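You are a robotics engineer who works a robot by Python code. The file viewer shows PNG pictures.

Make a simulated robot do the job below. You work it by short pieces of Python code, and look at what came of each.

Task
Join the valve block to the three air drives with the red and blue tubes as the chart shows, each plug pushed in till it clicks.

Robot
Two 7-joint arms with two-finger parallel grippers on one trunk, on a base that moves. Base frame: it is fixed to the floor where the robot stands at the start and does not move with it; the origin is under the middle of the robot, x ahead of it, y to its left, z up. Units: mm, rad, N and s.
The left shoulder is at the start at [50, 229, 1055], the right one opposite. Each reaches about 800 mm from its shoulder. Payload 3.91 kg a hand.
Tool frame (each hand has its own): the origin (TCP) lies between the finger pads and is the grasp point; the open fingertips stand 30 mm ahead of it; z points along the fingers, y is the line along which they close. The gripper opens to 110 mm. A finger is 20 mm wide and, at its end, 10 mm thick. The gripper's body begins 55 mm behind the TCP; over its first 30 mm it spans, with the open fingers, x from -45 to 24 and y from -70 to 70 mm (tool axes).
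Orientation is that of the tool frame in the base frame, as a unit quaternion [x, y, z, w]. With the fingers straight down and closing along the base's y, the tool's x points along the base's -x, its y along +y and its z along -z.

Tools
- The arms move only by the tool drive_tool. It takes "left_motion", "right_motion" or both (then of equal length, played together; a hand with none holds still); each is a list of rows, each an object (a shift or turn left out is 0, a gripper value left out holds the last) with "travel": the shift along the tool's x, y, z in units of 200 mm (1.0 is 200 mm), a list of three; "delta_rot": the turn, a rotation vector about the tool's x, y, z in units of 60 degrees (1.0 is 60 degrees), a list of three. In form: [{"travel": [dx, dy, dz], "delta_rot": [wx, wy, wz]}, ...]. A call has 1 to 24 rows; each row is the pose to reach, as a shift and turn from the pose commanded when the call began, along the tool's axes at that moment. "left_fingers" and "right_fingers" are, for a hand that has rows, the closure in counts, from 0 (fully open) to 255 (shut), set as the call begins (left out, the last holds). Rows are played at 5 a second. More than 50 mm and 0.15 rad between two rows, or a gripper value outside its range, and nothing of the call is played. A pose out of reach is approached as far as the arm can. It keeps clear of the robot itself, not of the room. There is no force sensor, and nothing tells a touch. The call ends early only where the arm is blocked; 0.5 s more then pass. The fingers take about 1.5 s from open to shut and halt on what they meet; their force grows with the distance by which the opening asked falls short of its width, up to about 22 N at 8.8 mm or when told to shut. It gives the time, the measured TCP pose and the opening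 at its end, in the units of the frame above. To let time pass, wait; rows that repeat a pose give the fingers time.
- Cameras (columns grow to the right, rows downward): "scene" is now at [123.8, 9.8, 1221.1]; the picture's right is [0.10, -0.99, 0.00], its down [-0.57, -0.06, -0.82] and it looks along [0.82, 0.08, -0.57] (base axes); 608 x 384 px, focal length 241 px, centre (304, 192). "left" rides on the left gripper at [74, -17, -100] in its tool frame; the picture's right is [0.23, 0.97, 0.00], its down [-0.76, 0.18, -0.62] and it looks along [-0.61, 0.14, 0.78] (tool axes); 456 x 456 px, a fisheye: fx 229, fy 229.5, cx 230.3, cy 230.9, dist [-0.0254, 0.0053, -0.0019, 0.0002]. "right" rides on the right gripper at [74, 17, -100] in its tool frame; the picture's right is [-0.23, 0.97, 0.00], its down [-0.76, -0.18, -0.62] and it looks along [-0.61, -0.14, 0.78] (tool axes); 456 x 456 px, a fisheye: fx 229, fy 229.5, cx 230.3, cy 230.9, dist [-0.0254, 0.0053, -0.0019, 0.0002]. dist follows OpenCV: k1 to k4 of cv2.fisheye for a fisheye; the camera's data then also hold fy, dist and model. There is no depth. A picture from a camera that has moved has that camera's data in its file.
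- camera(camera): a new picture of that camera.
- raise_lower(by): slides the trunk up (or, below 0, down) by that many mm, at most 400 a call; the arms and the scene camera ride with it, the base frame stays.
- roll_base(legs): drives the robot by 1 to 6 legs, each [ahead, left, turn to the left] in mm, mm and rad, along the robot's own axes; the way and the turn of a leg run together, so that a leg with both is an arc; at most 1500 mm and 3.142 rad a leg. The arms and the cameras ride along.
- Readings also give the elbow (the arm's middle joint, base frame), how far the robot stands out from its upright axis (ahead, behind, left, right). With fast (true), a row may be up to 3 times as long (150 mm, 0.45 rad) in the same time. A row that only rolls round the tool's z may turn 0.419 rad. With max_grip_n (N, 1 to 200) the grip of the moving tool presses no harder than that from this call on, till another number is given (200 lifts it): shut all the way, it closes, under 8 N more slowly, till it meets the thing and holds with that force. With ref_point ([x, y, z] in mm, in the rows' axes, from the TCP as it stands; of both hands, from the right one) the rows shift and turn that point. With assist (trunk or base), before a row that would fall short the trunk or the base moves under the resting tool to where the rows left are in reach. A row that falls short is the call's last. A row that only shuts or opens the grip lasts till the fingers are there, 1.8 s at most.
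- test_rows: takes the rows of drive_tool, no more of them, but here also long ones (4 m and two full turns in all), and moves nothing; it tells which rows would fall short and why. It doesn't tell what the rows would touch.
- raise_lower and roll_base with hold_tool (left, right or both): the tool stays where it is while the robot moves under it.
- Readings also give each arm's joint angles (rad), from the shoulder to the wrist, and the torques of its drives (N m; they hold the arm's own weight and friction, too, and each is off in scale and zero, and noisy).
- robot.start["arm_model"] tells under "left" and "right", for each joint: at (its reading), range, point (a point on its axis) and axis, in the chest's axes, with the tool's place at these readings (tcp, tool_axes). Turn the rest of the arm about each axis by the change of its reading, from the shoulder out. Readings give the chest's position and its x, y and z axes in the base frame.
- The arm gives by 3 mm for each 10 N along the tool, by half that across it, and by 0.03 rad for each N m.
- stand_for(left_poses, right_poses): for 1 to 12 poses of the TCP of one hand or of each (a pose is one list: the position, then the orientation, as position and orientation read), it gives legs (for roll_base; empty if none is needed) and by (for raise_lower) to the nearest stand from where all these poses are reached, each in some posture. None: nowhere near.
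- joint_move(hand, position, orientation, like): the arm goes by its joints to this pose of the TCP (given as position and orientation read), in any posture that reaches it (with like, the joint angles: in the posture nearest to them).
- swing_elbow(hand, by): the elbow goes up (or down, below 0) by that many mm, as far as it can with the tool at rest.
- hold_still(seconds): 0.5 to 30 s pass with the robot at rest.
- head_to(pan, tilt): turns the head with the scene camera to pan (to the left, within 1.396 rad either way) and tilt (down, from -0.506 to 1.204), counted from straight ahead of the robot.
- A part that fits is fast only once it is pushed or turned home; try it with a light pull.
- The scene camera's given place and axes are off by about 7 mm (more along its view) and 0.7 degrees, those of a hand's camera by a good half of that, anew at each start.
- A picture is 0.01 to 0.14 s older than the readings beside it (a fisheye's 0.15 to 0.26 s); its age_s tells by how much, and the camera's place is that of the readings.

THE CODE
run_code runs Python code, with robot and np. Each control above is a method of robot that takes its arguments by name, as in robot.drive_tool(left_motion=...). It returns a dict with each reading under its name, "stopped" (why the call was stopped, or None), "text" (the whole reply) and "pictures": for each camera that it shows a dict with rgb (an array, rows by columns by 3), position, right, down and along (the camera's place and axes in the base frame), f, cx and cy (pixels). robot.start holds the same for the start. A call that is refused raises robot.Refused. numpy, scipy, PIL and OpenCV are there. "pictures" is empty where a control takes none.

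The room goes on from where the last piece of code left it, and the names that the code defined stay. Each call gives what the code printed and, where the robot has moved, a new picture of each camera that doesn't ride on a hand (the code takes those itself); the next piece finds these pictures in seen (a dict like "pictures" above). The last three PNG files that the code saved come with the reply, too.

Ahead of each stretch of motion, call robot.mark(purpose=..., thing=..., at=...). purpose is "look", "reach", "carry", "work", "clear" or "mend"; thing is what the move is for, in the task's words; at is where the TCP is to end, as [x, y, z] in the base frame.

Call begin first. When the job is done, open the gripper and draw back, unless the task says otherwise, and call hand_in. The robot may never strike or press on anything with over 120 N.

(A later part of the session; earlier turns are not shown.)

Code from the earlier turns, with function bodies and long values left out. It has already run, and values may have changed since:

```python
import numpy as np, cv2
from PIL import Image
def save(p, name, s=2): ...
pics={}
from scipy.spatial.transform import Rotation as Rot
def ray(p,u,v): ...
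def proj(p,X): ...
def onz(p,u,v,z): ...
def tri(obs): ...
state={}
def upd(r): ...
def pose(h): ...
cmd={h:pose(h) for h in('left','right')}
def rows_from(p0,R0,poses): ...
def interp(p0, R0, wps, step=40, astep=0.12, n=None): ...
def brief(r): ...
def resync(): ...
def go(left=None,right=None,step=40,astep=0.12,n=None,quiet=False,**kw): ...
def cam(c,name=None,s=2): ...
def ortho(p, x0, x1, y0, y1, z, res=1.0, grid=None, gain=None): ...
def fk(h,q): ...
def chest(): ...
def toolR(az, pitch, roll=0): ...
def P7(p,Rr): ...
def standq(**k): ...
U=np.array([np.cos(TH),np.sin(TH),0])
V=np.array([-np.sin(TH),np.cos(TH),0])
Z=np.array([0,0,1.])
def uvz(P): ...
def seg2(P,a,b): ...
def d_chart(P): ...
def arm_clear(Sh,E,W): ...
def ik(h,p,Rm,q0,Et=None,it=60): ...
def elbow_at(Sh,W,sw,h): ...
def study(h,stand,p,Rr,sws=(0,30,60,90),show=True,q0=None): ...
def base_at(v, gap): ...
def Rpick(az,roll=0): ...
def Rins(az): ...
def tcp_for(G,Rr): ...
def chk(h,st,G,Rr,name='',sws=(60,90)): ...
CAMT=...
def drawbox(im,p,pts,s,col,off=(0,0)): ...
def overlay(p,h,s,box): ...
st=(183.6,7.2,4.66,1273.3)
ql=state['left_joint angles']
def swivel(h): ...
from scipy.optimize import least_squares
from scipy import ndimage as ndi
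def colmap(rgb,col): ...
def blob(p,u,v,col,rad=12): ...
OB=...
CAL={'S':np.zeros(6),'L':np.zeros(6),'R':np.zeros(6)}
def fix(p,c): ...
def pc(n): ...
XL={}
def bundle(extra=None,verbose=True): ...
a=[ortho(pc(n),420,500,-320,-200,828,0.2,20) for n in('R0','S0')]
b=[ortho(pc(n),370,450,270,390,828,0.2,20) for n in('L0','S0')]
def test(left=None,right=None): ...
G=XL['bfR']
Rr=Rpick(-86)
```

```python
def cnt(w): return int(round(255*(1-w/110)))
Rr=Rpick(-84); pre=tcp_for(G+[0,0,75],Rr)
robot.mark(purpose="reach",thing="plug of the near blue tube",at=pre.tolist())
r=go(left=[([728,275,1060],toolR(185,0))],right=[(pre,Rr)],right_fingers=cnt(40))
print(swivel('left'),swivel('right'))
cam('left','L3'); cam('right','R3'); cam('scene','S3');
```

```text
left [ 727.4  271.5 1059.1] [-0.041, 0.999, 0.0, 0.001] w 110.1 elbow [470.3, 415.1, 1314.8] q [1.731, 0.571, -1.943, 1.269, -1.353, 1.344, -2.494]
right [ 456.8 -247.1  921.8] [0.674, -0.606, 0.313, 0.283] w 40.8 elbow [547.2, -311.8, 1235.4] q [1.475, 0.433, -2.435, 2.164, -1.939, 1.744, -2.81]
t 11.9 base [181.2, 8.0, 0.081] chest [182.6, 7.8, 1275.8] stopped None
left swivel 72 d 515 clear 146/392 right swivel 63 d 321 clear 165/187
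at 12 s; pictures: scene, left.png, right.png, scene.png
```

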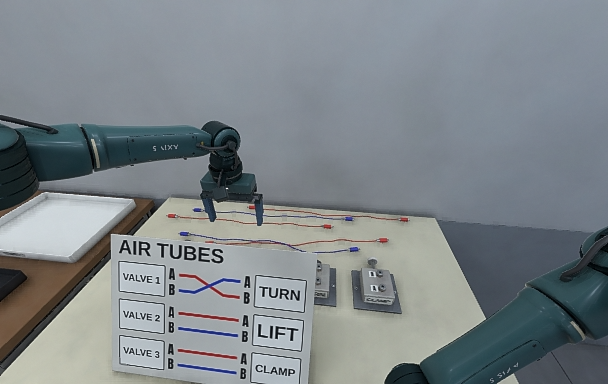

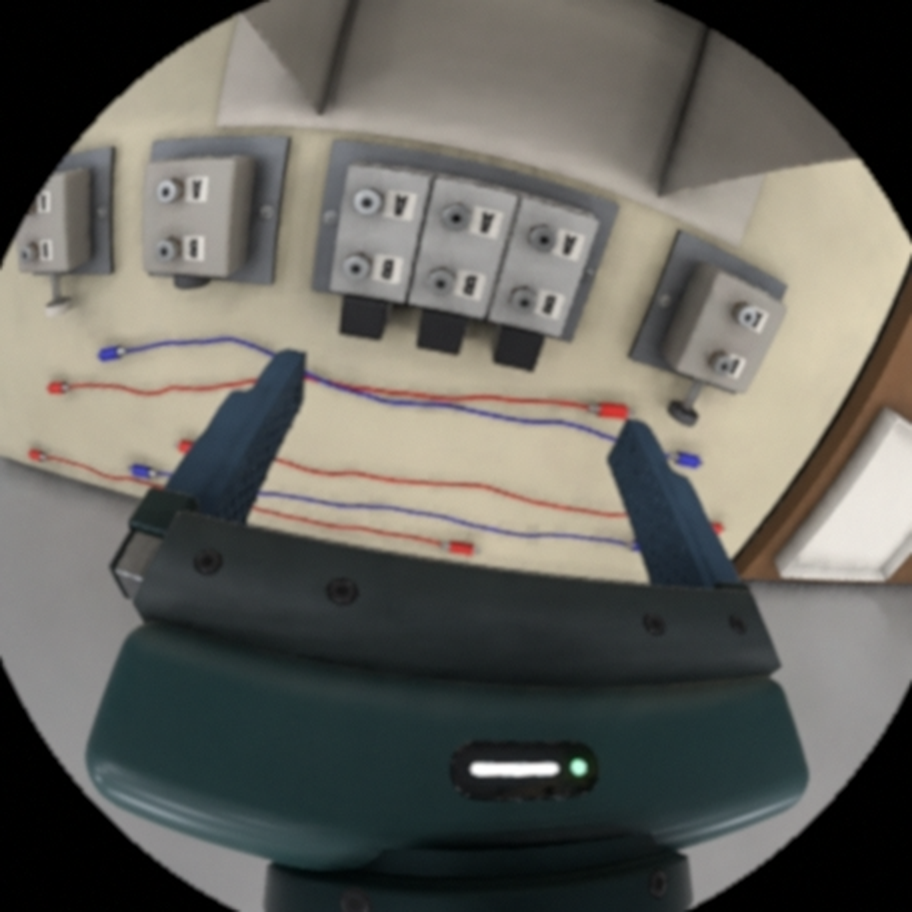

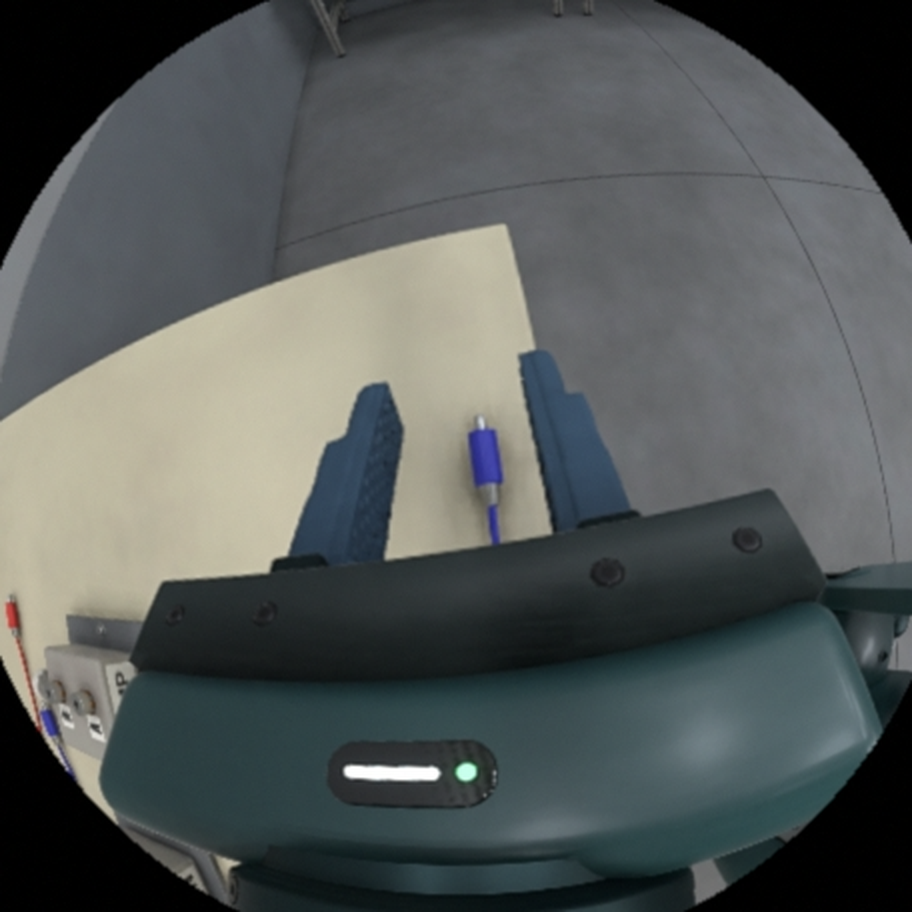

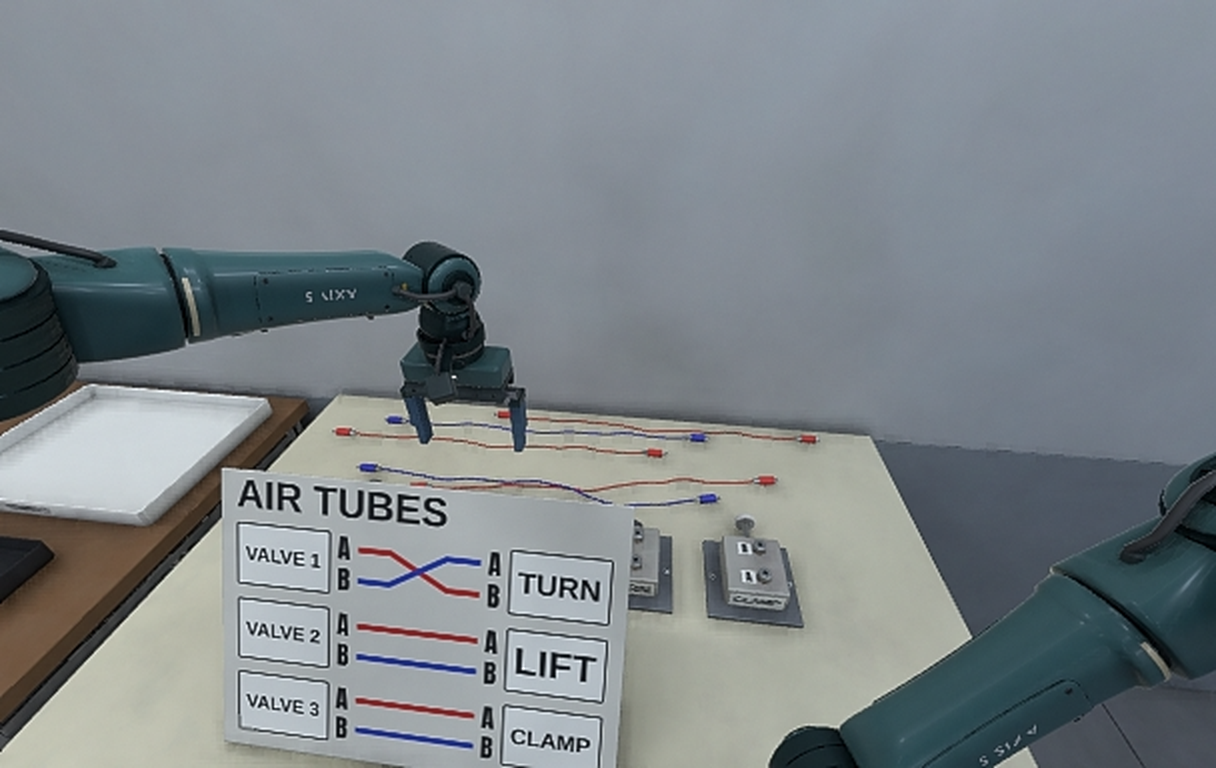

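```python
print(pre)
robot.mark(purpose="look",thing="numbers on the valve block",at=[712,272,950])
r=upd(robot.swing_elbow(hand='left',by=60)); print(swivel('left')); resync()
r=go(left=[([727,272,975],toolR(185,0)),([714,272,950],toolR(185,0))],step=25)
print(swivel('left'))
cam('left','L4');
```

```text
[ 456.4 -246.9  921.8]
left swivel 46 d 516 clear 159/392
left [711.8 273.5 950.8] [-0.045, 0.999, 0.001, -0.001] w 110.1 elbow [480.2, 400.5, 1282.4] q [1.641, 0.51, -2.175, 1.25, -1.306, 1.059, -2.48]
right [ 456.6 -246.7  921.8] [0.673, -0.607, 0.313, 0.284] w 40.8 elbow [547.1, -309.2, 1235.1] q [1.491, 0.421, -2.449, 2.168, -1.929, 1.728, -2.8]
t 15.1 base [181.2, 8.0, 0.081] chest [182.2, 7.8, 1275.7] stopped None
left swivel 61 d 518 clear 61/284
at 15 s; pictures: scene, left.png
```

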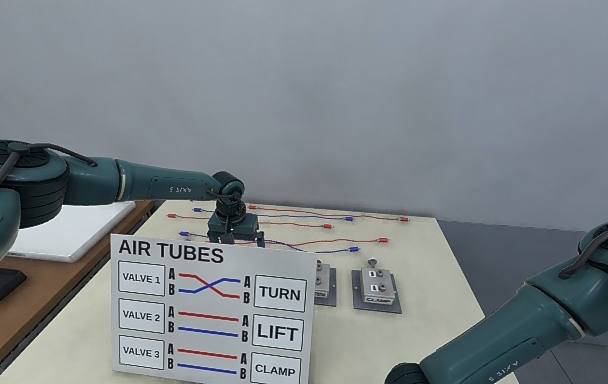

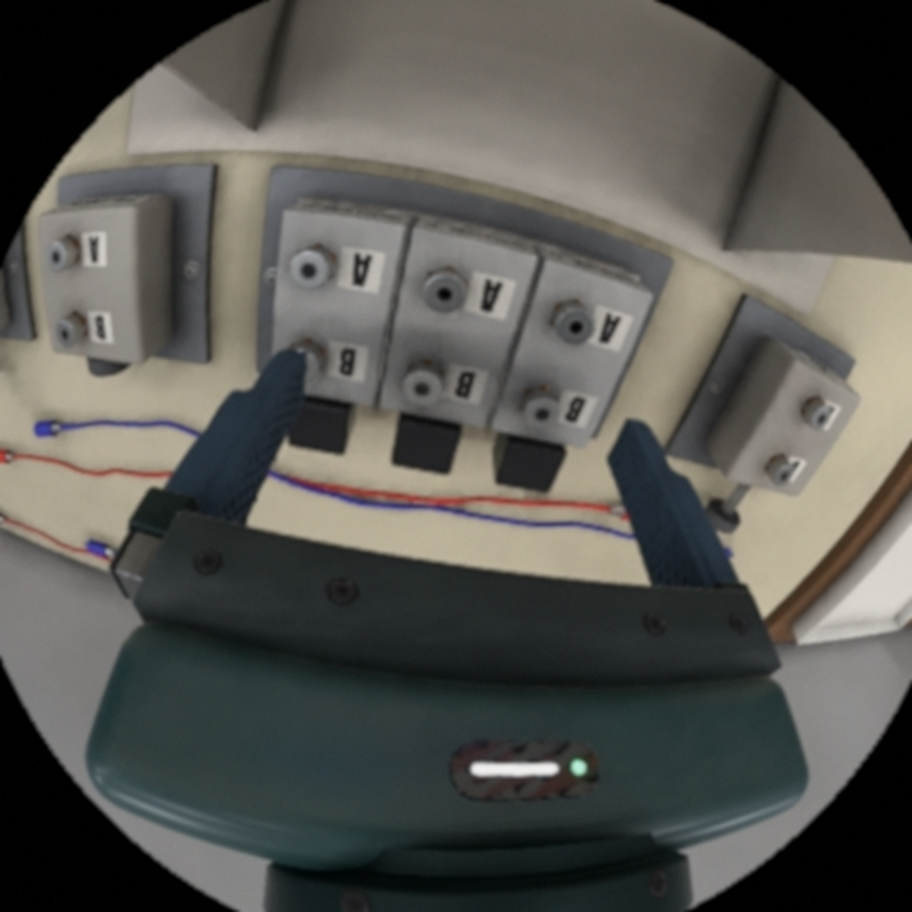

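```python
def hole(p,u,v,rad=3):
    g=p['rgb'].astype(float).mean(-1); g=ndi.gaussian_filter(g,0.7)
    u0,v0=int(round(u)),int(round(v)); w=g[v0-rad:v0+rad+1,u0-rad:u0+rad+1]
    j,i=np.unravel_index(w.argmin(),w.shape); u0+=i-rad; v0+=j-rad
    w=g[v0-rad-1:v0+rad+2,u0-rad-1:u0+rad+2]; yy,xx=np.mgrid[-rad-1:rad+2,-rad-1:rad+2]
    ring=np.hypot(xx,yy)<=rad+0.5
    t=w[ring].min()+0.55*(np.percentile(w[ring],75)-w[ring].min()); m=np.clip(t-w,0,None)*ring
    lab,_=ndi.label(m>0); m=m*(lab==lab[rad+1,rad+1])
    return u0+(m*xx).sum()/m.sum(), v0+(m*yy).sum()/m.sum()
H={'3A':{'L2':(195.5,54),'L3':(183,101),'L4':(154,135)},'2A':{'L2':(226.5,58.5),'L3':(228,108),'L4':(222,146.5)},'1A':{'L2':(258,66),'L3':(272,119),'L4':(288,163.5)},
'3B':{'L2':(190.5,76.5),'L3':(177.5,133.5)},'2B':{'L2':(221.5,81),'L3':(220,141.5),'L4':(211,194)},'1B':{'L2':(251.5,88),'L3':(262,150.5),'L4':(271,206)},
'TA':{'L2':(120,50.5),'L3':(83,95),'L4':(28,128)},'TB':{'L2':(116.5,72),'L3':(82,125),'L4':(32,165.5)},
'LA':{'L2':(341.5,96.5),'L3':(375.5,158.5),'L4':(410.5,207.5)},'LB':{'L2':(335,116.5),'L3':(363,182),'L4':(391.5,235)}}
for k,o in H.items(): OB['P'+k]={n:hole(pics[n],*uv,rad=2 if n=='L2' or k[0] in 'TL' else 3) for n,uv in o.items()}
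for k,n,uv in (('b1R','L3',(54,177)),('r1R','L3',(28,193.5)),('r1L','L3',(307,205)),('b1L','L3',(343.5,230)),('r3L','L3',(231,274)),('b2R','L3',(70,235)),('r3R','L3',(18,227)),('b1R','L4',(22,214)),('bfR','R3',(243,228.5))):
    OB[k][n]=blob(pics[n],*uv,k[0],rad=24 if n=='R3' else 12)
_=bundle()
def planeview(p,O,A,B,w,h,res):
    a=np.arange(0,w,res); b=np.arange(0,h,res); bb,aa=np.meshgrid(b,a,indexing='ij')
    P=O+aa[...,None]*A+bb[...,None]*B; uv=proj(p,P).astype(np.float32)
    return cv2.remap(p['rgb'],uv[...,0],uv[...,1],cv2.INTER_CUBIC)
Image.fromarray(pics['L4']['rgb'][75:185,120:345]).resize((1575,770),Image.BICUBIC).rotate(180).save('a.png')
```

```text
S [  3.   -5.5   6.4 -14.3   3.8 -13.3] +- [2.2 1.9 2.  1.9 2.6 2. ]
L [-1.1 -2.2 -5.5  1.4  2.2  3.6] +- [1.6 1.6 2.2 1.8 1.9 2. ]
R [ 1.   0.6  0.8 -0.9  6.5  0.4] +- [1.2 1.1 2.4 2.3 2.4 1.9]
b1R [877.6 -41.4 829.6] [1.6 1.3 2.5]
r1R [ 939.1 -140.5  829.7] [1.7 1.5 2.5]
r2R [968.6  56.7 829.7] [1.8 1.4 2.5]
b2R [1026.2  -19.1  829.7] [1.8 1.5 2.5]
r3R [1065.5 -227.   829.7] [2.  1.8 2.5]
r3L [1017.9  366.4  829.7] [2.1 1.6 2.5]
r2L [906.4 650.1 829.7] [2.3 2.1 2.5]
b1L [829.7 547.8 829.7] [2.  1.8 2.5]
r1L [806.  440.6 829.7] [1.8 1.6 2.5]
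b2L [957.8 572.4 829.7] [2.5 2.1 2.5]
bfL [407.2 332.1 829.7] [1.6 1.4 2.5]
bfR [ 457.1 -262.5  829.6] [1.2 1.2 2.5]
P3A [693.  202.8 879.6] [1.5 1.4 3. ]
P2A [688.4 257.5 879.4] [1.5 1.3 3.1]
P1A [683.8 312.2 879.8] [1.6 1.4 2.9]
P3B [737.2 205.9 877.8] [1.6 1.4 3.9]
P2B [732.4 261.  879.3] [1.6 1.3 2.8]
P1B [727.7 315.9 879.2] [1.6 1.4 2.8]
PTA [705.4  58.1 878.6] [1.4 1.7 2.7]
PTB [749.1  61.7 878.6] [1.5 1.6 2.6]
PLA [670.2 476.7 879.8] [1.7 1.8 2.8]
PLB [714.  480.5 879.4] [1.8 1.8 2.8]
{'L2': 0.1, 'S2': 0.1, 'R2': 0.16, 'S1': 0.1, 'S0': 0.07, 'R1': 0.18, 'L1': 0.18, 'L3': 0.12, 'L4': 0.06, 'R0': 0.19, 'L0': 0.14, 'R3': 0.02}
at 15 s; pictures: a.png
```

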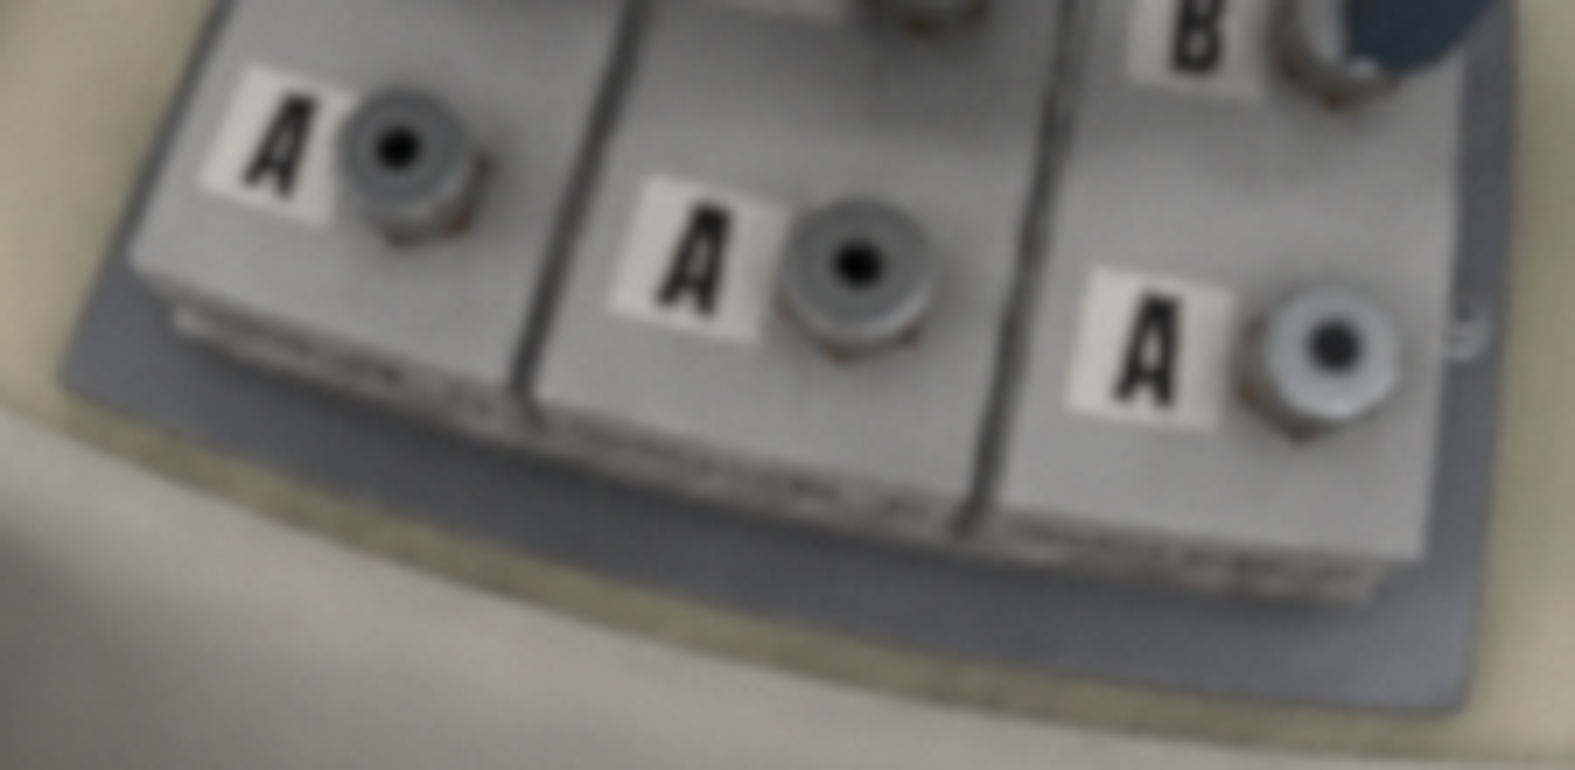

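```python
CH=np.array([[482,820],[627,1083],[668,820.]])
robot.mark(purpose="look",thing="numbers on the valve block",at=[696,277,917])
resync()
r=go(left=[([696,277,917],toolR(185,0))],step=14)
print(swivel('left'))
def avg(c,name,n=12):
    ps=[robot.camera(camera=c)['pictures'][c] for _ in range(n)]
    p=dict(ps[-1]); p['f32']=np.mean([q['rgb'].astype(np.float32) for q in ps],0); p['rgb']=np.clip(p['f32']+0.5,0,255).astype(np.uint8)
    print('noise',np.std(ps[0]['rgb'].astype(float)-ps[-1]['rgb']))
    pics[name]=p; save(p,c+'.png',2); return p
avg('left','L5')
p=pc('L5')
O=XL['P2A']-22*U+95*V; O[2]=875
im=planeview(p,O,-V,-Z,175,55,0.125)
Image.fromarray(np.clip((im.astype(float)-50)*2.2,0,255).astype(np.uint8)).save('a.png')
```

```text
left [696.7 276.2 915.8] [-0.045, 0.999, 0.001, -0.001] w 110.1 elbow [474.0, 403.3, 1270.4] q [1.585, 0.525, -2.196, 1.279, -1.353, 0.99, -2.449]
right [ 456.6 -246.7  921.8] [0.673, -0.607, 0.313, 0.284] w 40.8 elbow [547.1, -309.2, 1235.1] q [1.491, 0.421, -2.449, 2.168, -1.929, 1.728, -2.8]
t 16.1 base [181.2, 8.0, 0.081] chest [182.3, 7.8, 1275.7] stopped None
left swivel 59 d 514 clear 29/249
noise 2.225322146598158
at 16 s; pictures: scene, left.png, a.png
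```

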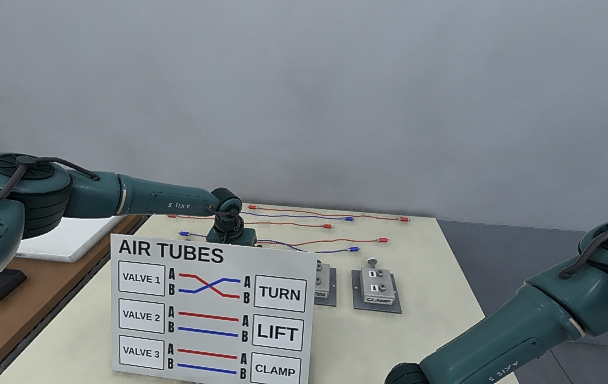

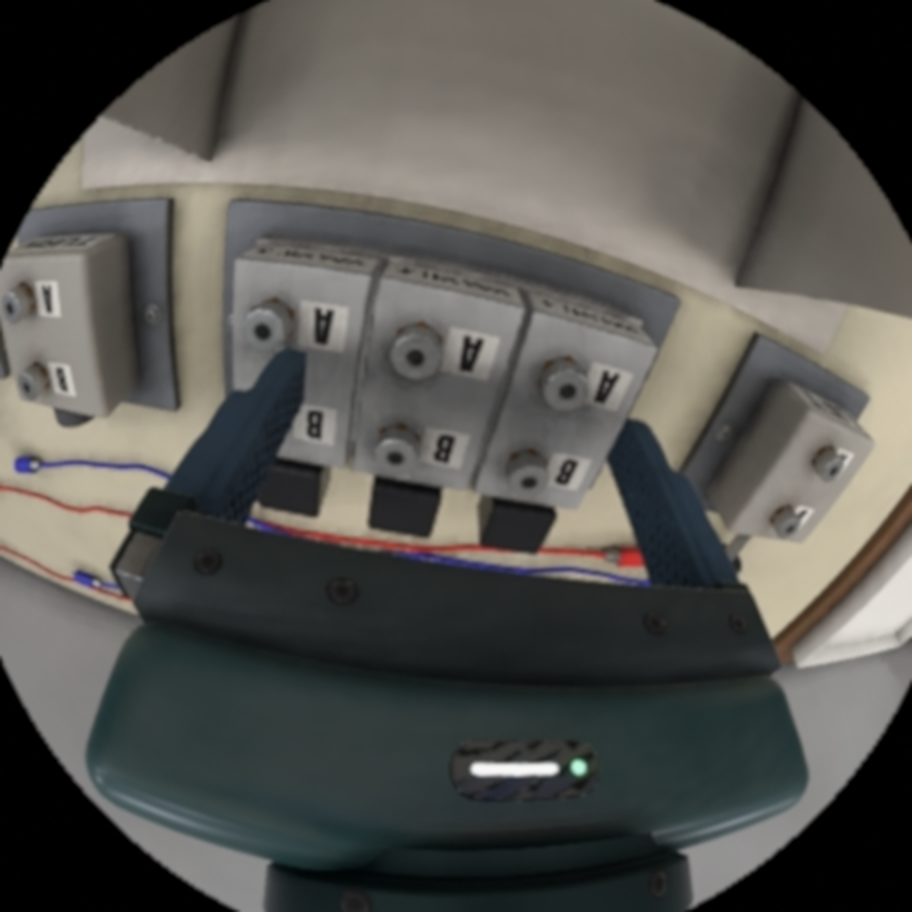

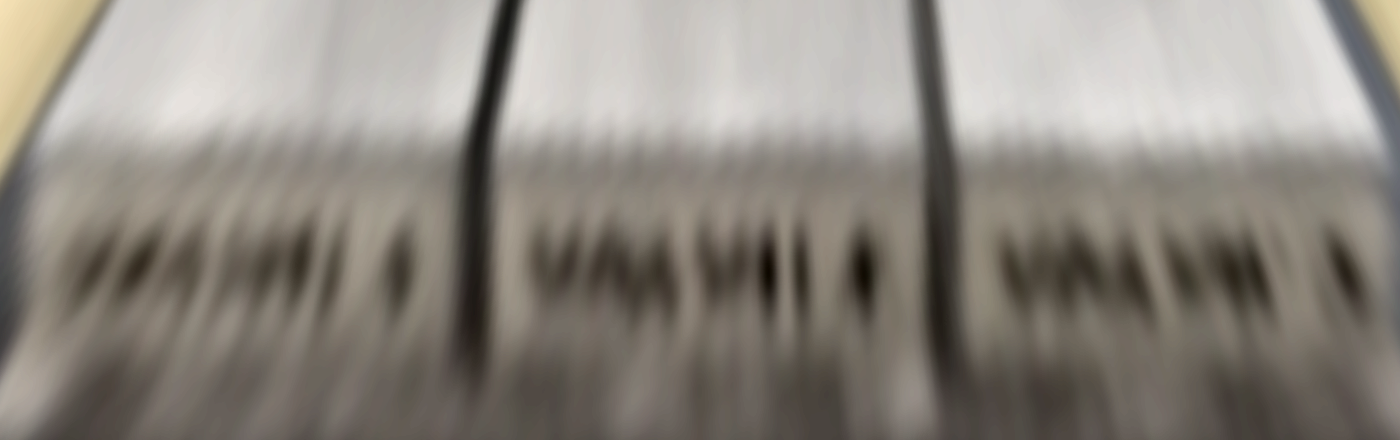

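```python
f=pics['L5']['f32'].mean(-1)
from scipy.signal import fftconvolve
def rl(im,s,n=30):
    k=cv2.getGaussianKernel(int(6*s)|1,s); k=k@k.T; e=im.copy()
    for _ in range(n): e*=cv2.filter2D(im/np.maximum(cv2.filter2D(e,-1,k),1e-3),-1,k)
    return e
g=rl(f.astype(np.float32),1.0,25)
a=np.concatenate([f[112:178,112:335][::-1,::-1],g[112:178,112:335][::-1,::-1]],0)
Image.fromarray(np.clip((a-50)*2.5,0,255).astype(np.uint8)).resize((223*7,132*7),Image.BICUBIC).save('a.png')
q=dict(p); q['rgb']=g
im=planeview(q,O,-V,-Z,175,55,0.125)
Image.fromarray(np.clip((im-30)*2.2,0,255).astype(np.uint8)).resize((1400,220)).save('b.png')
from PIL import ImageFont
try: print(ImageFont.truetype('LiberationSans-Bold.ttf',20).getname())
except Exception as e: print(e)
try: print(ImageFont.truetype('DejaVuSans-Bold.ttf',20).getname())
except Exception as e: print(e)
```

```text
cannot open resource
cannot open resource
at 16 s; pictures: a.png, b.png
```

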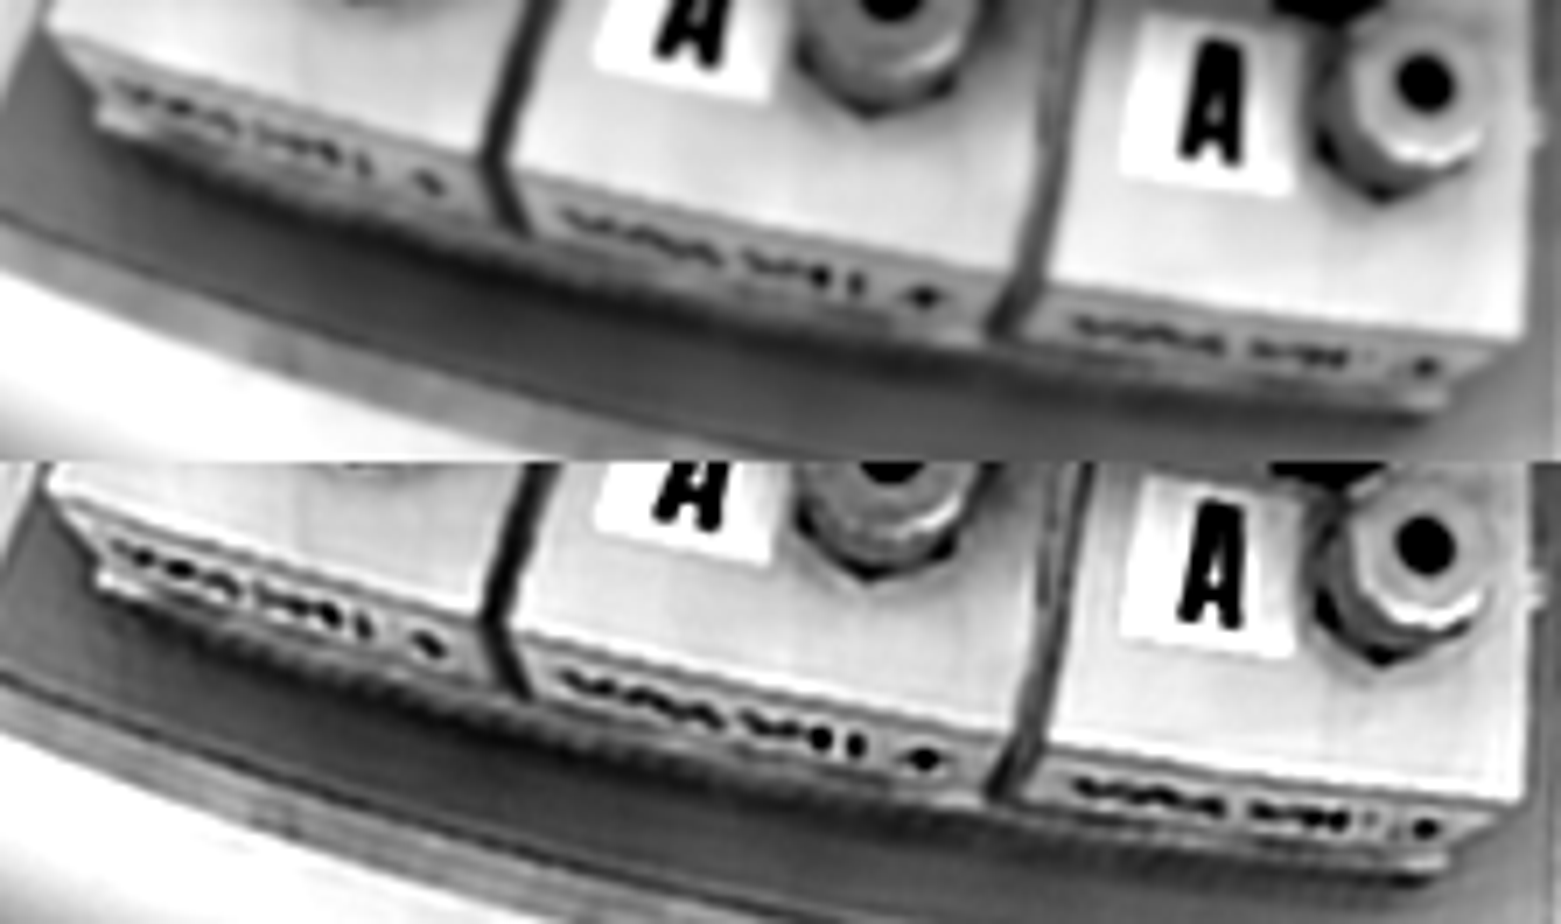

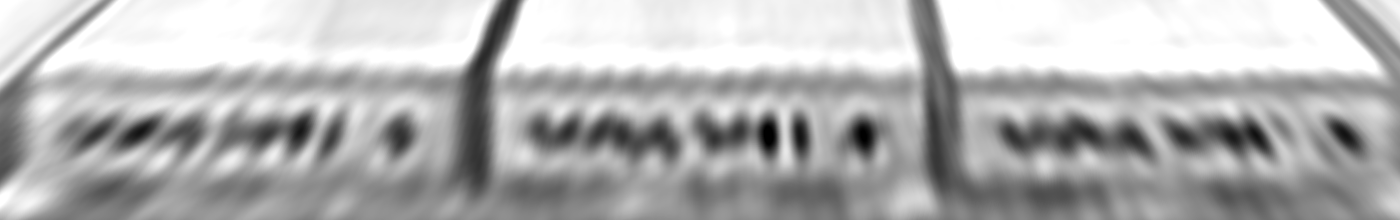

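```python
ps=pc('S2'); TLc=np.array([584.7,470.6,1083.3]); TRc=np.array([623.3,56.8,1081]); 
A_=(TRc-TLc)/np.linalg.norm(TRc-TLc); B_=-(145*U+263*Z)/np.hypot(145,263)
ch=planeview(ps,TLc,A_,B_,130,300,0.25).astype(float).mean(-1)
q=dict(p); q['rgb']=f.astype(np.float32)
lab=planeview(q,O,-V,-Z,175,55,0.125)
prof=lambda a:(np.percentile(a.mean(0),92)-a.mean(0))/np.percentile(a.mean(0),92)
rowsd=ch[:,100:420].mean(1); 
Image.fromarray(ch.astype(np.uint8)).save('a.png')
cent=[int(c0+np.argmin(ndi.gaussian_filter1d(rowsd,12)[c0:c0+160])) for c0 in(260,600,900)]; print(cent)
T=[prof(ch[c-38:c+38,70:460]) for c in cent]
Lp=[prof(lab[215:325,a:b]) for a,b in((45,450),(505,915),(975,1385))]
cv=np.full((600,1400,3),255,np.uint8)
for i,l in enumerate(Lp):
    sc=[]
    for j,t in enumerate(T):
        best=(-9,)
        for s in np.arange(0.85,1.3,0.005):
            for o in range(-70,50):
                tt=ndi.gaussian_filter1d(np.interp((np.arange(len(l))-o)/s,np.arange(len(t)),t,left=0,right=0),4)
                c=np.corrcoef(tt,ndi.gaussian_filter1d(l,3))[0,1]
                if c>best[0]: best=(c,s,o,tt)
        sc.append(round(best[0],3)); tt=best[3]*np.std(l)/np.std(best[3])
        cv2.polylines(cv,[np.stack([np.arange(len(l))+j*460,180+200*i-400*l],1).astype(np.int32)],False,(0,0,0))
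        cv2.polylines(cv,[np.stack([np.arange(len(l))+j*460,180+200*i-400*(tt-tt.mean()+l.mean())],1).astype(np.int32)],False,(255,0,0))
    print('label',i,sc)
Image.fromarray(cv).save('b.png')
```

```text
[358, 690, 1014]
label 0 [np.float64(0.791), np.float64(0.768), np.float64(0.782)]
label 1 [np.float64(0.837), np.float64(0.819), np.float64(0.81)]
label 2 [np.float64(0.794), np.float64(0.799), np.float64(0.803)]
at 16 s; pictures: a.png, b.png
```

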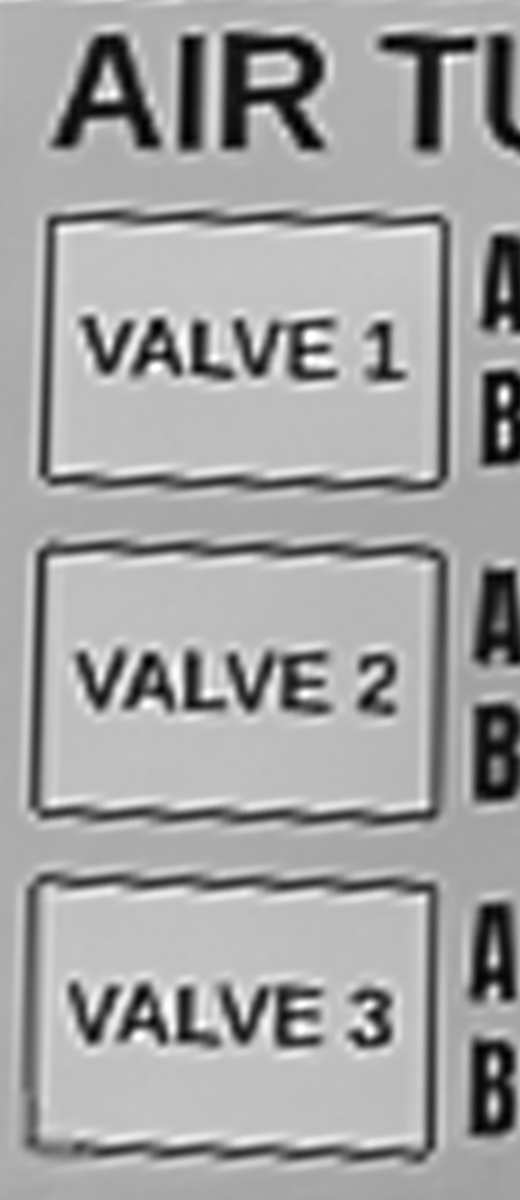

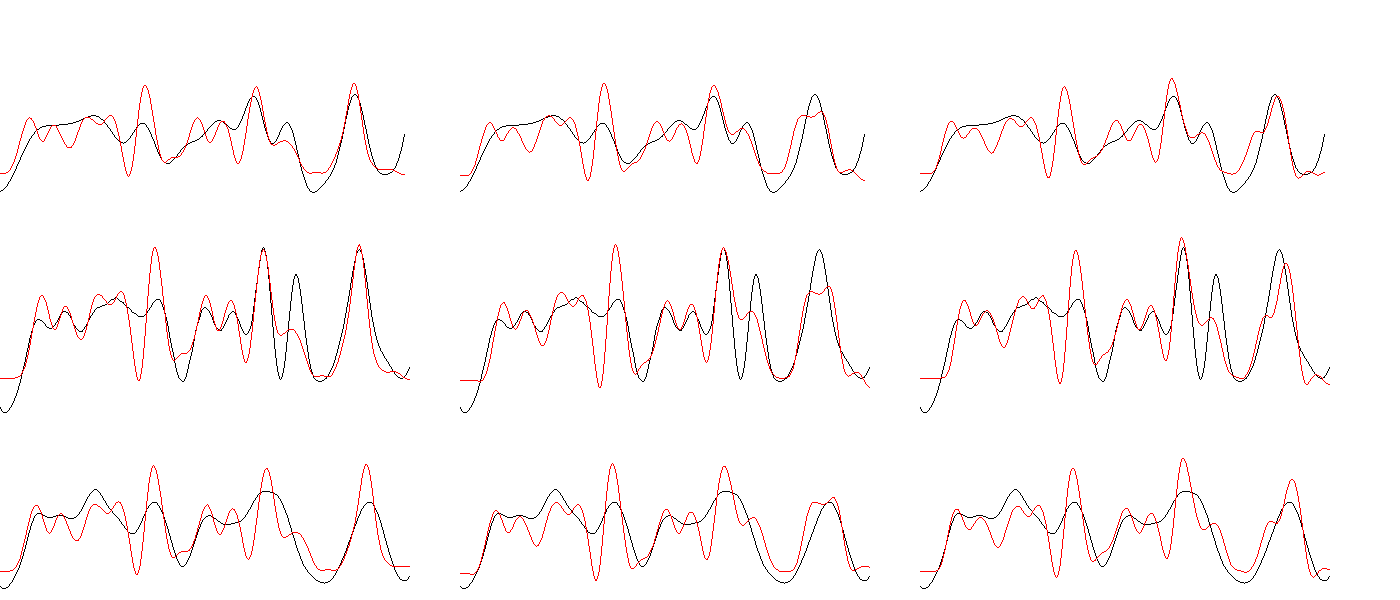

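```python
def toolcam(h,cal=None):
    ct=CAMT[h]; p=dict(position=ct['p'],right=ct['r'],down=ct['d'],along=ct['a'],f=229.,fy=229.5,cx=230.3,cy=230.9,dist=np.array([-0.0254,0.0053,-0.0019,0.0002]),model='fisheye')
    return fix(p,CAL[h[0].upper()] if cal is None else cal)
def crop(p,box,s,gam=1.0):
    x0,y0,x1,y1=box; a=cv2.resize(p['rgb'][y0:y1,x0:x1],None,fx=s,fy=s,interpolation=cv2.INTER_CUBIC)
    return (255*(a/255.)**gam).astype(np.uint8).copy()
def px(uv,box,s): return tuple(int(round(x)) for x in ((np.asarray(uv)-np.array(box[:2])+0.5)*s-0.5))
def ticks(im,box,s,st=10):
    for u in range((box[0]//st+1)*st,box[2],st): cv2.line(im,px((u,box[1]),box,s),px((u,box[1]+1),box,s),(0,255,0),1); cv2.putText(im,str(u),(px((u,0),box,s)[0]-12,26),0,0.4,(0,200,0),1)
    for v in range((box[1]//st+1)*st,box[3],st): cv2.line(im,px((box[0],v),box,s),px((box[0]+1,v),box,s),(0,255,0),1); cv2.putText(im,str(v),(14,px((0,v),box,s)[1]+4),0,0.4,(0,200,0),1)
def fingerov(im,h,w,box,s):
    tc=toolcam(h)
    for sg in(1,-1):
        pts=np.array([[10,sg*w/2,-20],[10,sg*w/2,30],[-10,sg*w/2,30],[-10,sg*w/2,-20]]); uv=proj(tc,pts)
        for i in range(3): cv2.line(im,px(uv[i],box,s),px(uv[i+1],box,s),(255,255,0),1,cv2.LINE_AA)
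        cv2.line(im,px(uv[1],box,s),px(proj(tc,np.array([10,sg*(w/2+10),30])),box,s),(255,0,0),1,cv2.LINE_AA)
avg('right','R3')
box=(150,160,320,290); im=crop(pics['R3'],box,8,0.7); fingerov(im,'right',40.8,box,8); ticks(im,box,8); Image.fromarray(im).save('a.png')
box=(100,150,370,260); im=crop(pics['R0'],box,6,0.7); fingerov(im,'right',110,box,6); ticks(im,box,6); Image.fromarray(im).save('b.png')
P,Rr=pose('right'); print(Rr.inv().apply(pics['R3']['position']-P), [np.round(Rr.inv().apply(pics['R3'][k]),3).tolist() for k in('right','down','along')])
```

```text
noise 7.103546882189856
[ 73.8  17.9 -98.9] [[-0.226, 0.974, -0.0], [-0.76, -0.176, -0.626], [-0.61, -0.141, 0.78]]
at 16 s; pictures: right.png, a.png, b.png
```

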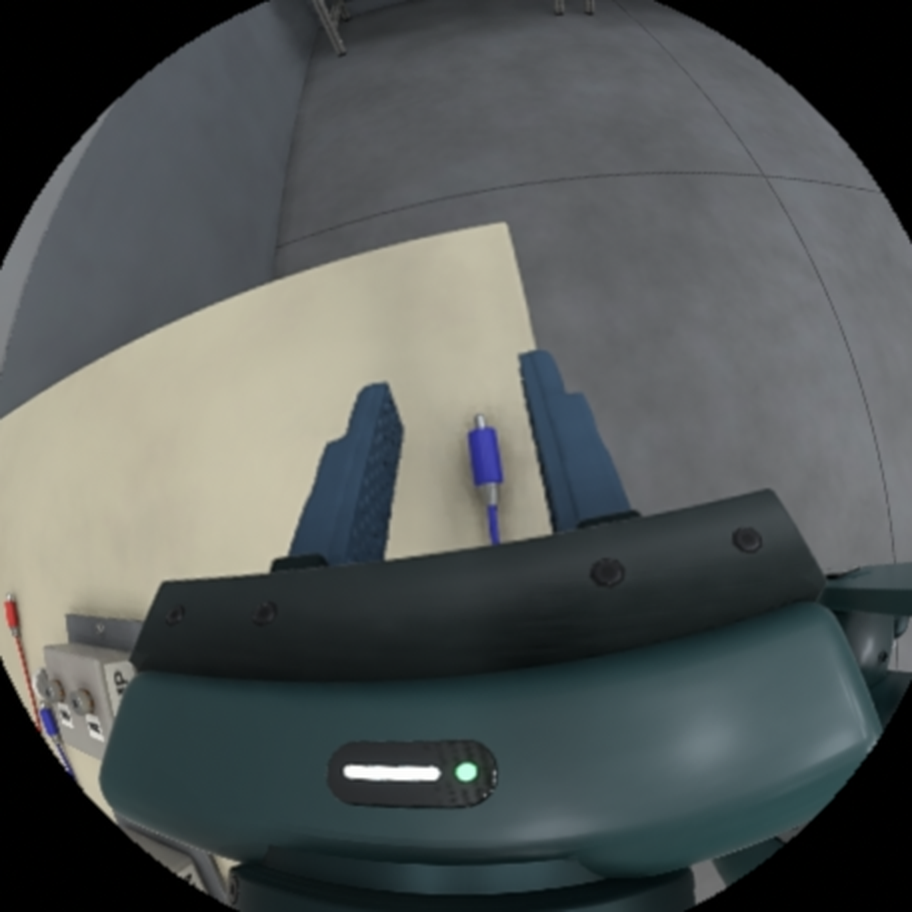

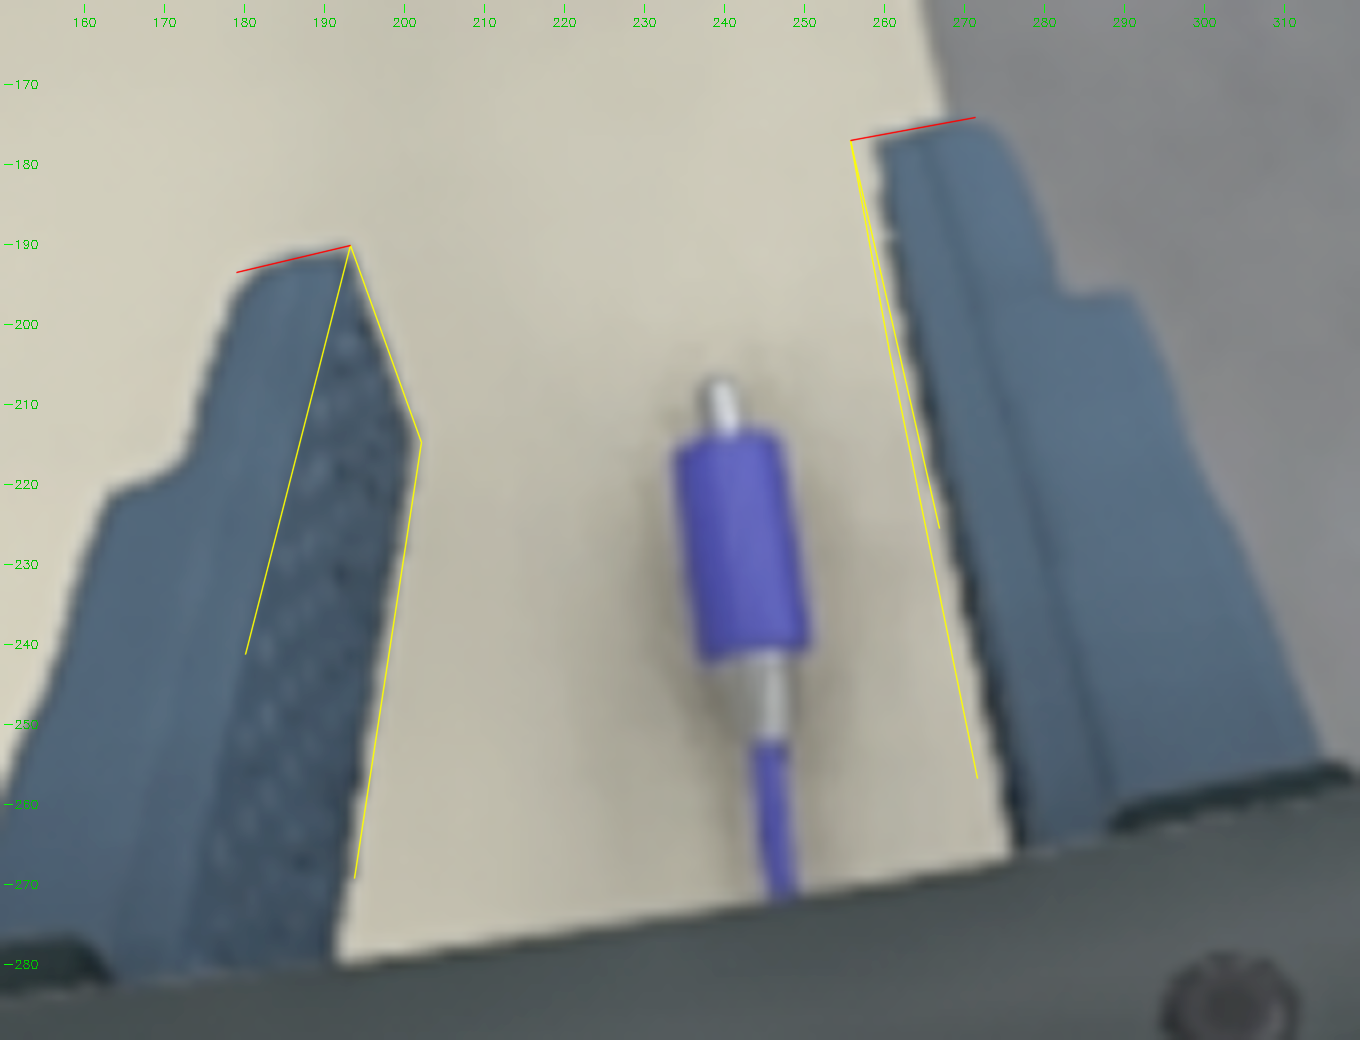

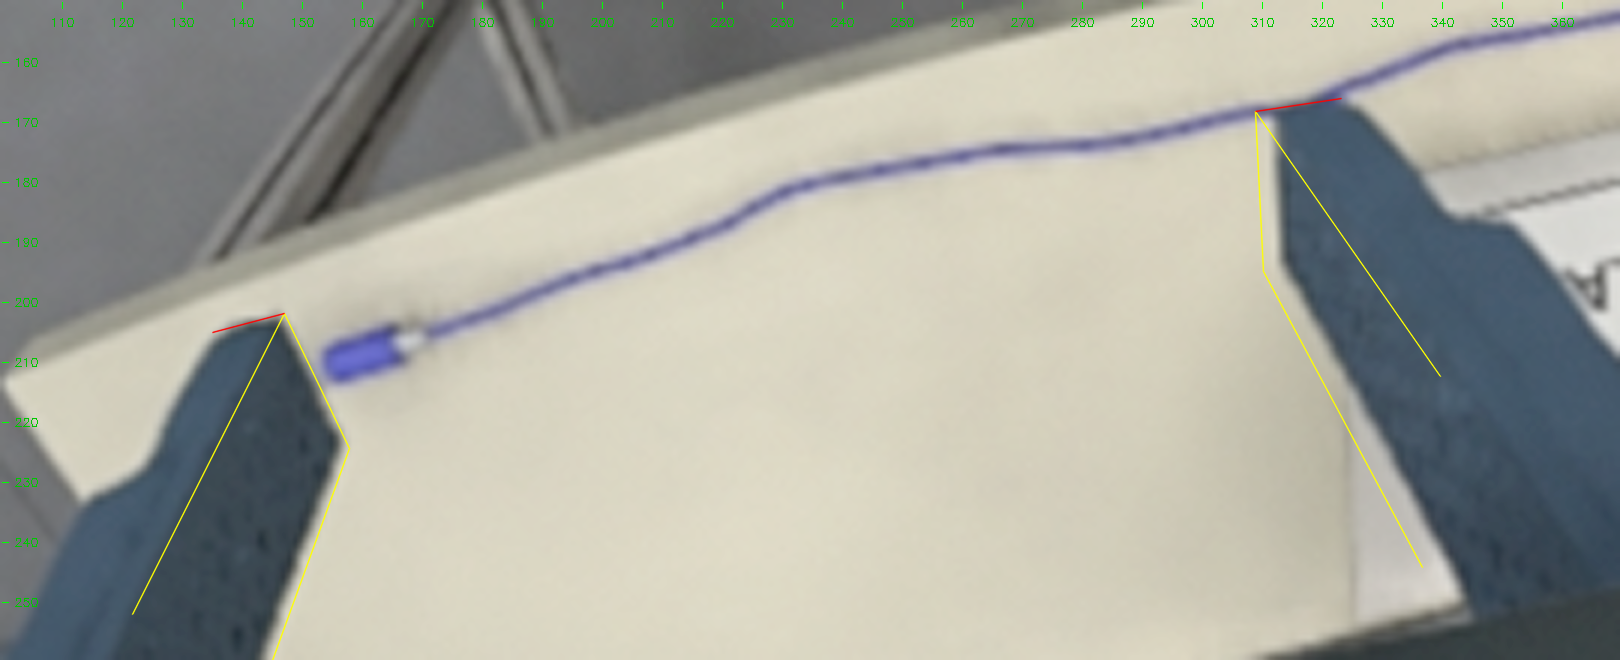

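```python
r=robot.camera(camera='right'); print([k for k in r.keys()]); 
box=(120,160,340,260); im=crop(pics['L2'],box,7,0.7); fingerov(im,'left',110,box,7); ticks(im,box,7); Image.fromarray(im).save('a.png')
```

```text
['stopped', 'text', 'taken', 'pictures']
at 16 s; pictures: a.png
```

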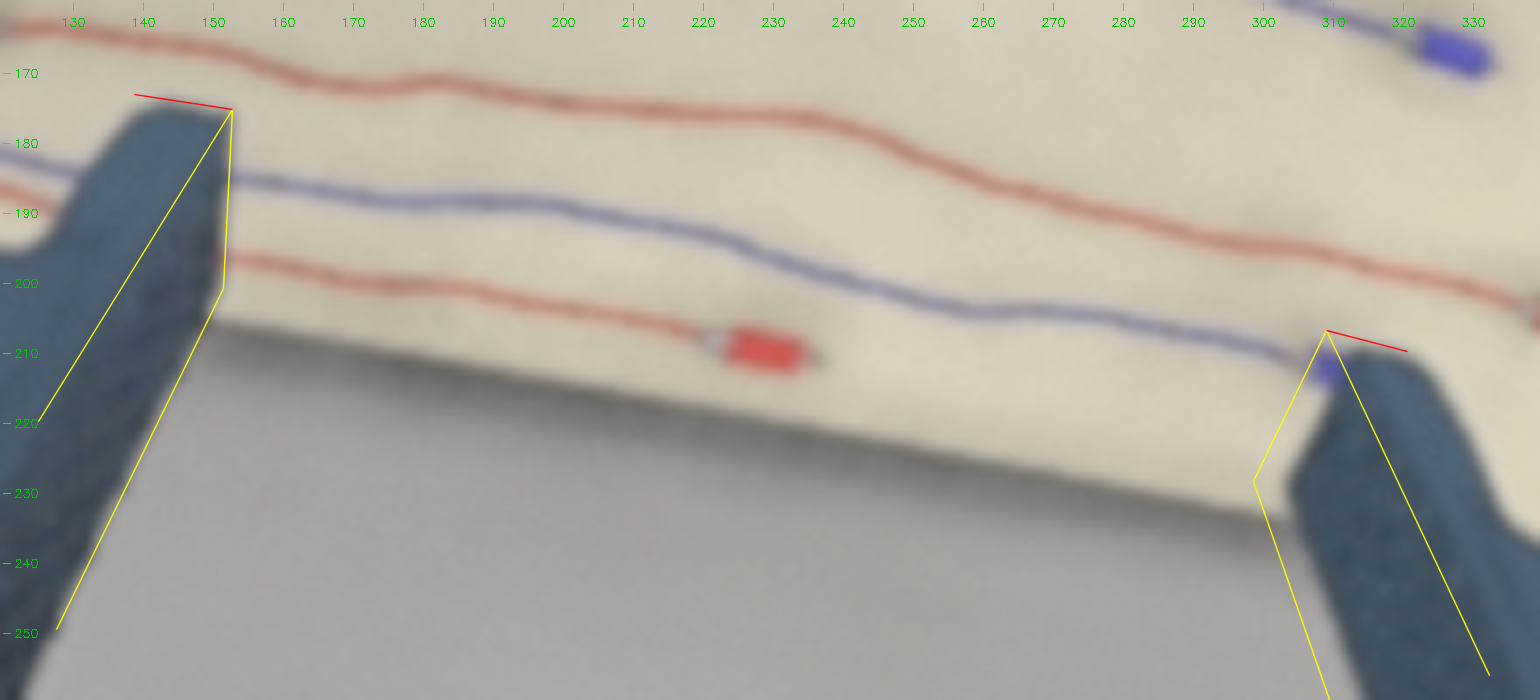

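```python
prs=[('L0',[313.8,161.5,1186.0],[0,1,0,0]),('L1',[314.6,160.8,1405.0],[-0.001,1,-0.001,0]),('L2',[799.0,299.2,1198.5],[-0.041,0.999,0,0.001]),('L3',[727.4,271.5,1059.1],[-0.041,0.999,0,0.001]),('L4',[711.8,273.5,950.8],[-0.045,0.999,0.001,-0.001]),('L5',[696.7,276.2,915.8],[-0.045,0.999,0.001,-0.001]),
('R0',[337.2,-101.1,1082.5],[0,1,0.001,0.001]),('R1',[337.2,-102.1,1301.5],[0,1,0.001,0]),('R2',[527,-65.6,1302.7],[-0.041,0.999,0,0]),('R3',[456.6,-246.7,921.8],[0.673,-0.607,0.313,0.284])]
acc=[]
for n,P,q in prs:
    Rr=Rot.from_quat(q); p=pics[n]; m=np.array([1,-1 if n[0]=='L' else 1,1])
    v=np.concatenate([Rr.inv().apply(p['position']-P)*m,Rr.inv().apply(p['along'])*m,Rr.inv().apply(p['down'])*m]); acc.append(v)
    print(n,np.round(v[:3],1),np.round(v[3:],4).tolist())
v=np.mean(acc,0); print(np.round(v,4).tolist())
for h,sg in(('right',1),('left',-1)):
    m=np.array([1,sg,1]); a=v[3:6]*m; a/=np.linalg.norm(a); rr=np.cross(a,[0,0,1.]); rr/=np.linalg.norm(rr); rr*=np.sign(rr[1])
    CAMT[h]=dict(p=v[:3]*m,r=rr,d=np.cross(a,rr),a=a); print({k:np.round(x,4).tolist() for k,x in CAMT[h].items()})
def handpose(p,h):
    ct=CAMT[h]; B=np.stack([p['right'],p['down'],p['along']],1); M=np.stack([ct['r'],ct['d'],ct['a']],1)
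    Rr=Rot.from_matrix(B@M.T); return np.array(p['position'])-Rr.apply(ct['p']),Rr
```

```text
L0 [ 74.   18.1 -98.5] [-0.6075, -0.1408, 0.7817, -0.7612, -0.178, -0.6236]
L1 [  75.5   17.4 -100.4] [-0.6067, -0.142, 0.7822, -0.7614, -0.179, -0.6232]
L2 [  72.3   17.9 -100.3] [-0.606, -0.1415, 0.7828, -0.7625, -0.1773, -0.6223]
L3 [  74.3   15.6 -100.4] [-0.6062, -0.1431, 0.7823, -0.762, -0.177, -0.6229]
L4 [ 73.1  17.2 -98.6] [-0.6048, -0.1414, 0.7837, -0.7625, -0.1812, -0.621]
L5 [ 75.3  17.9 -99.4] [-0.6046, -0.1406, 0.7839, -0.7634, -0.1788, -0.6208]
R0 [ 73.2  17.2 -99.6] [-0.6036, -0.142, 0.7845, -0.7642, -0.1775, -0.6201]
R1 [  72.3   18.5 -100.1] [-0.6044, -0.1435, 0.7837, -0.7633, -0.1777, -0.6212]
R2 [  73.7   16.3 -100.3] [-0.607, -0.1406, 0.7822, -0.762, -0.1764, -0.6232]
R3 [ 73.8  17.9 -98.9] [-0.6099, -0.1413, 0.7796, -0.7596, -0.1764, -0.6262]
[73.7615, 17.4021, -99.6501, -0.6061, -0.1417, 0.7827, -0.7622, -0.1779, -0.6224]
{'p': [73.7615, 17.4021, -99.6501], 'r': [-0.2276, 0.9737, 0.0], 'd': [-0.7621, -0.1782, -0.6224], 'a': [-0.6061, -0.1417, 0.7827]}
{'p': [73.7615, -17.4021, -99.6501], 'r': [0.2276, 0.9737, -0.0], 'd': [-0.7621, 0.1782, -0.6224], 'a': [-0.6061, 0.1417, 0.7827]}
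at 16 s; pictures: none, as the robot has not moved
```

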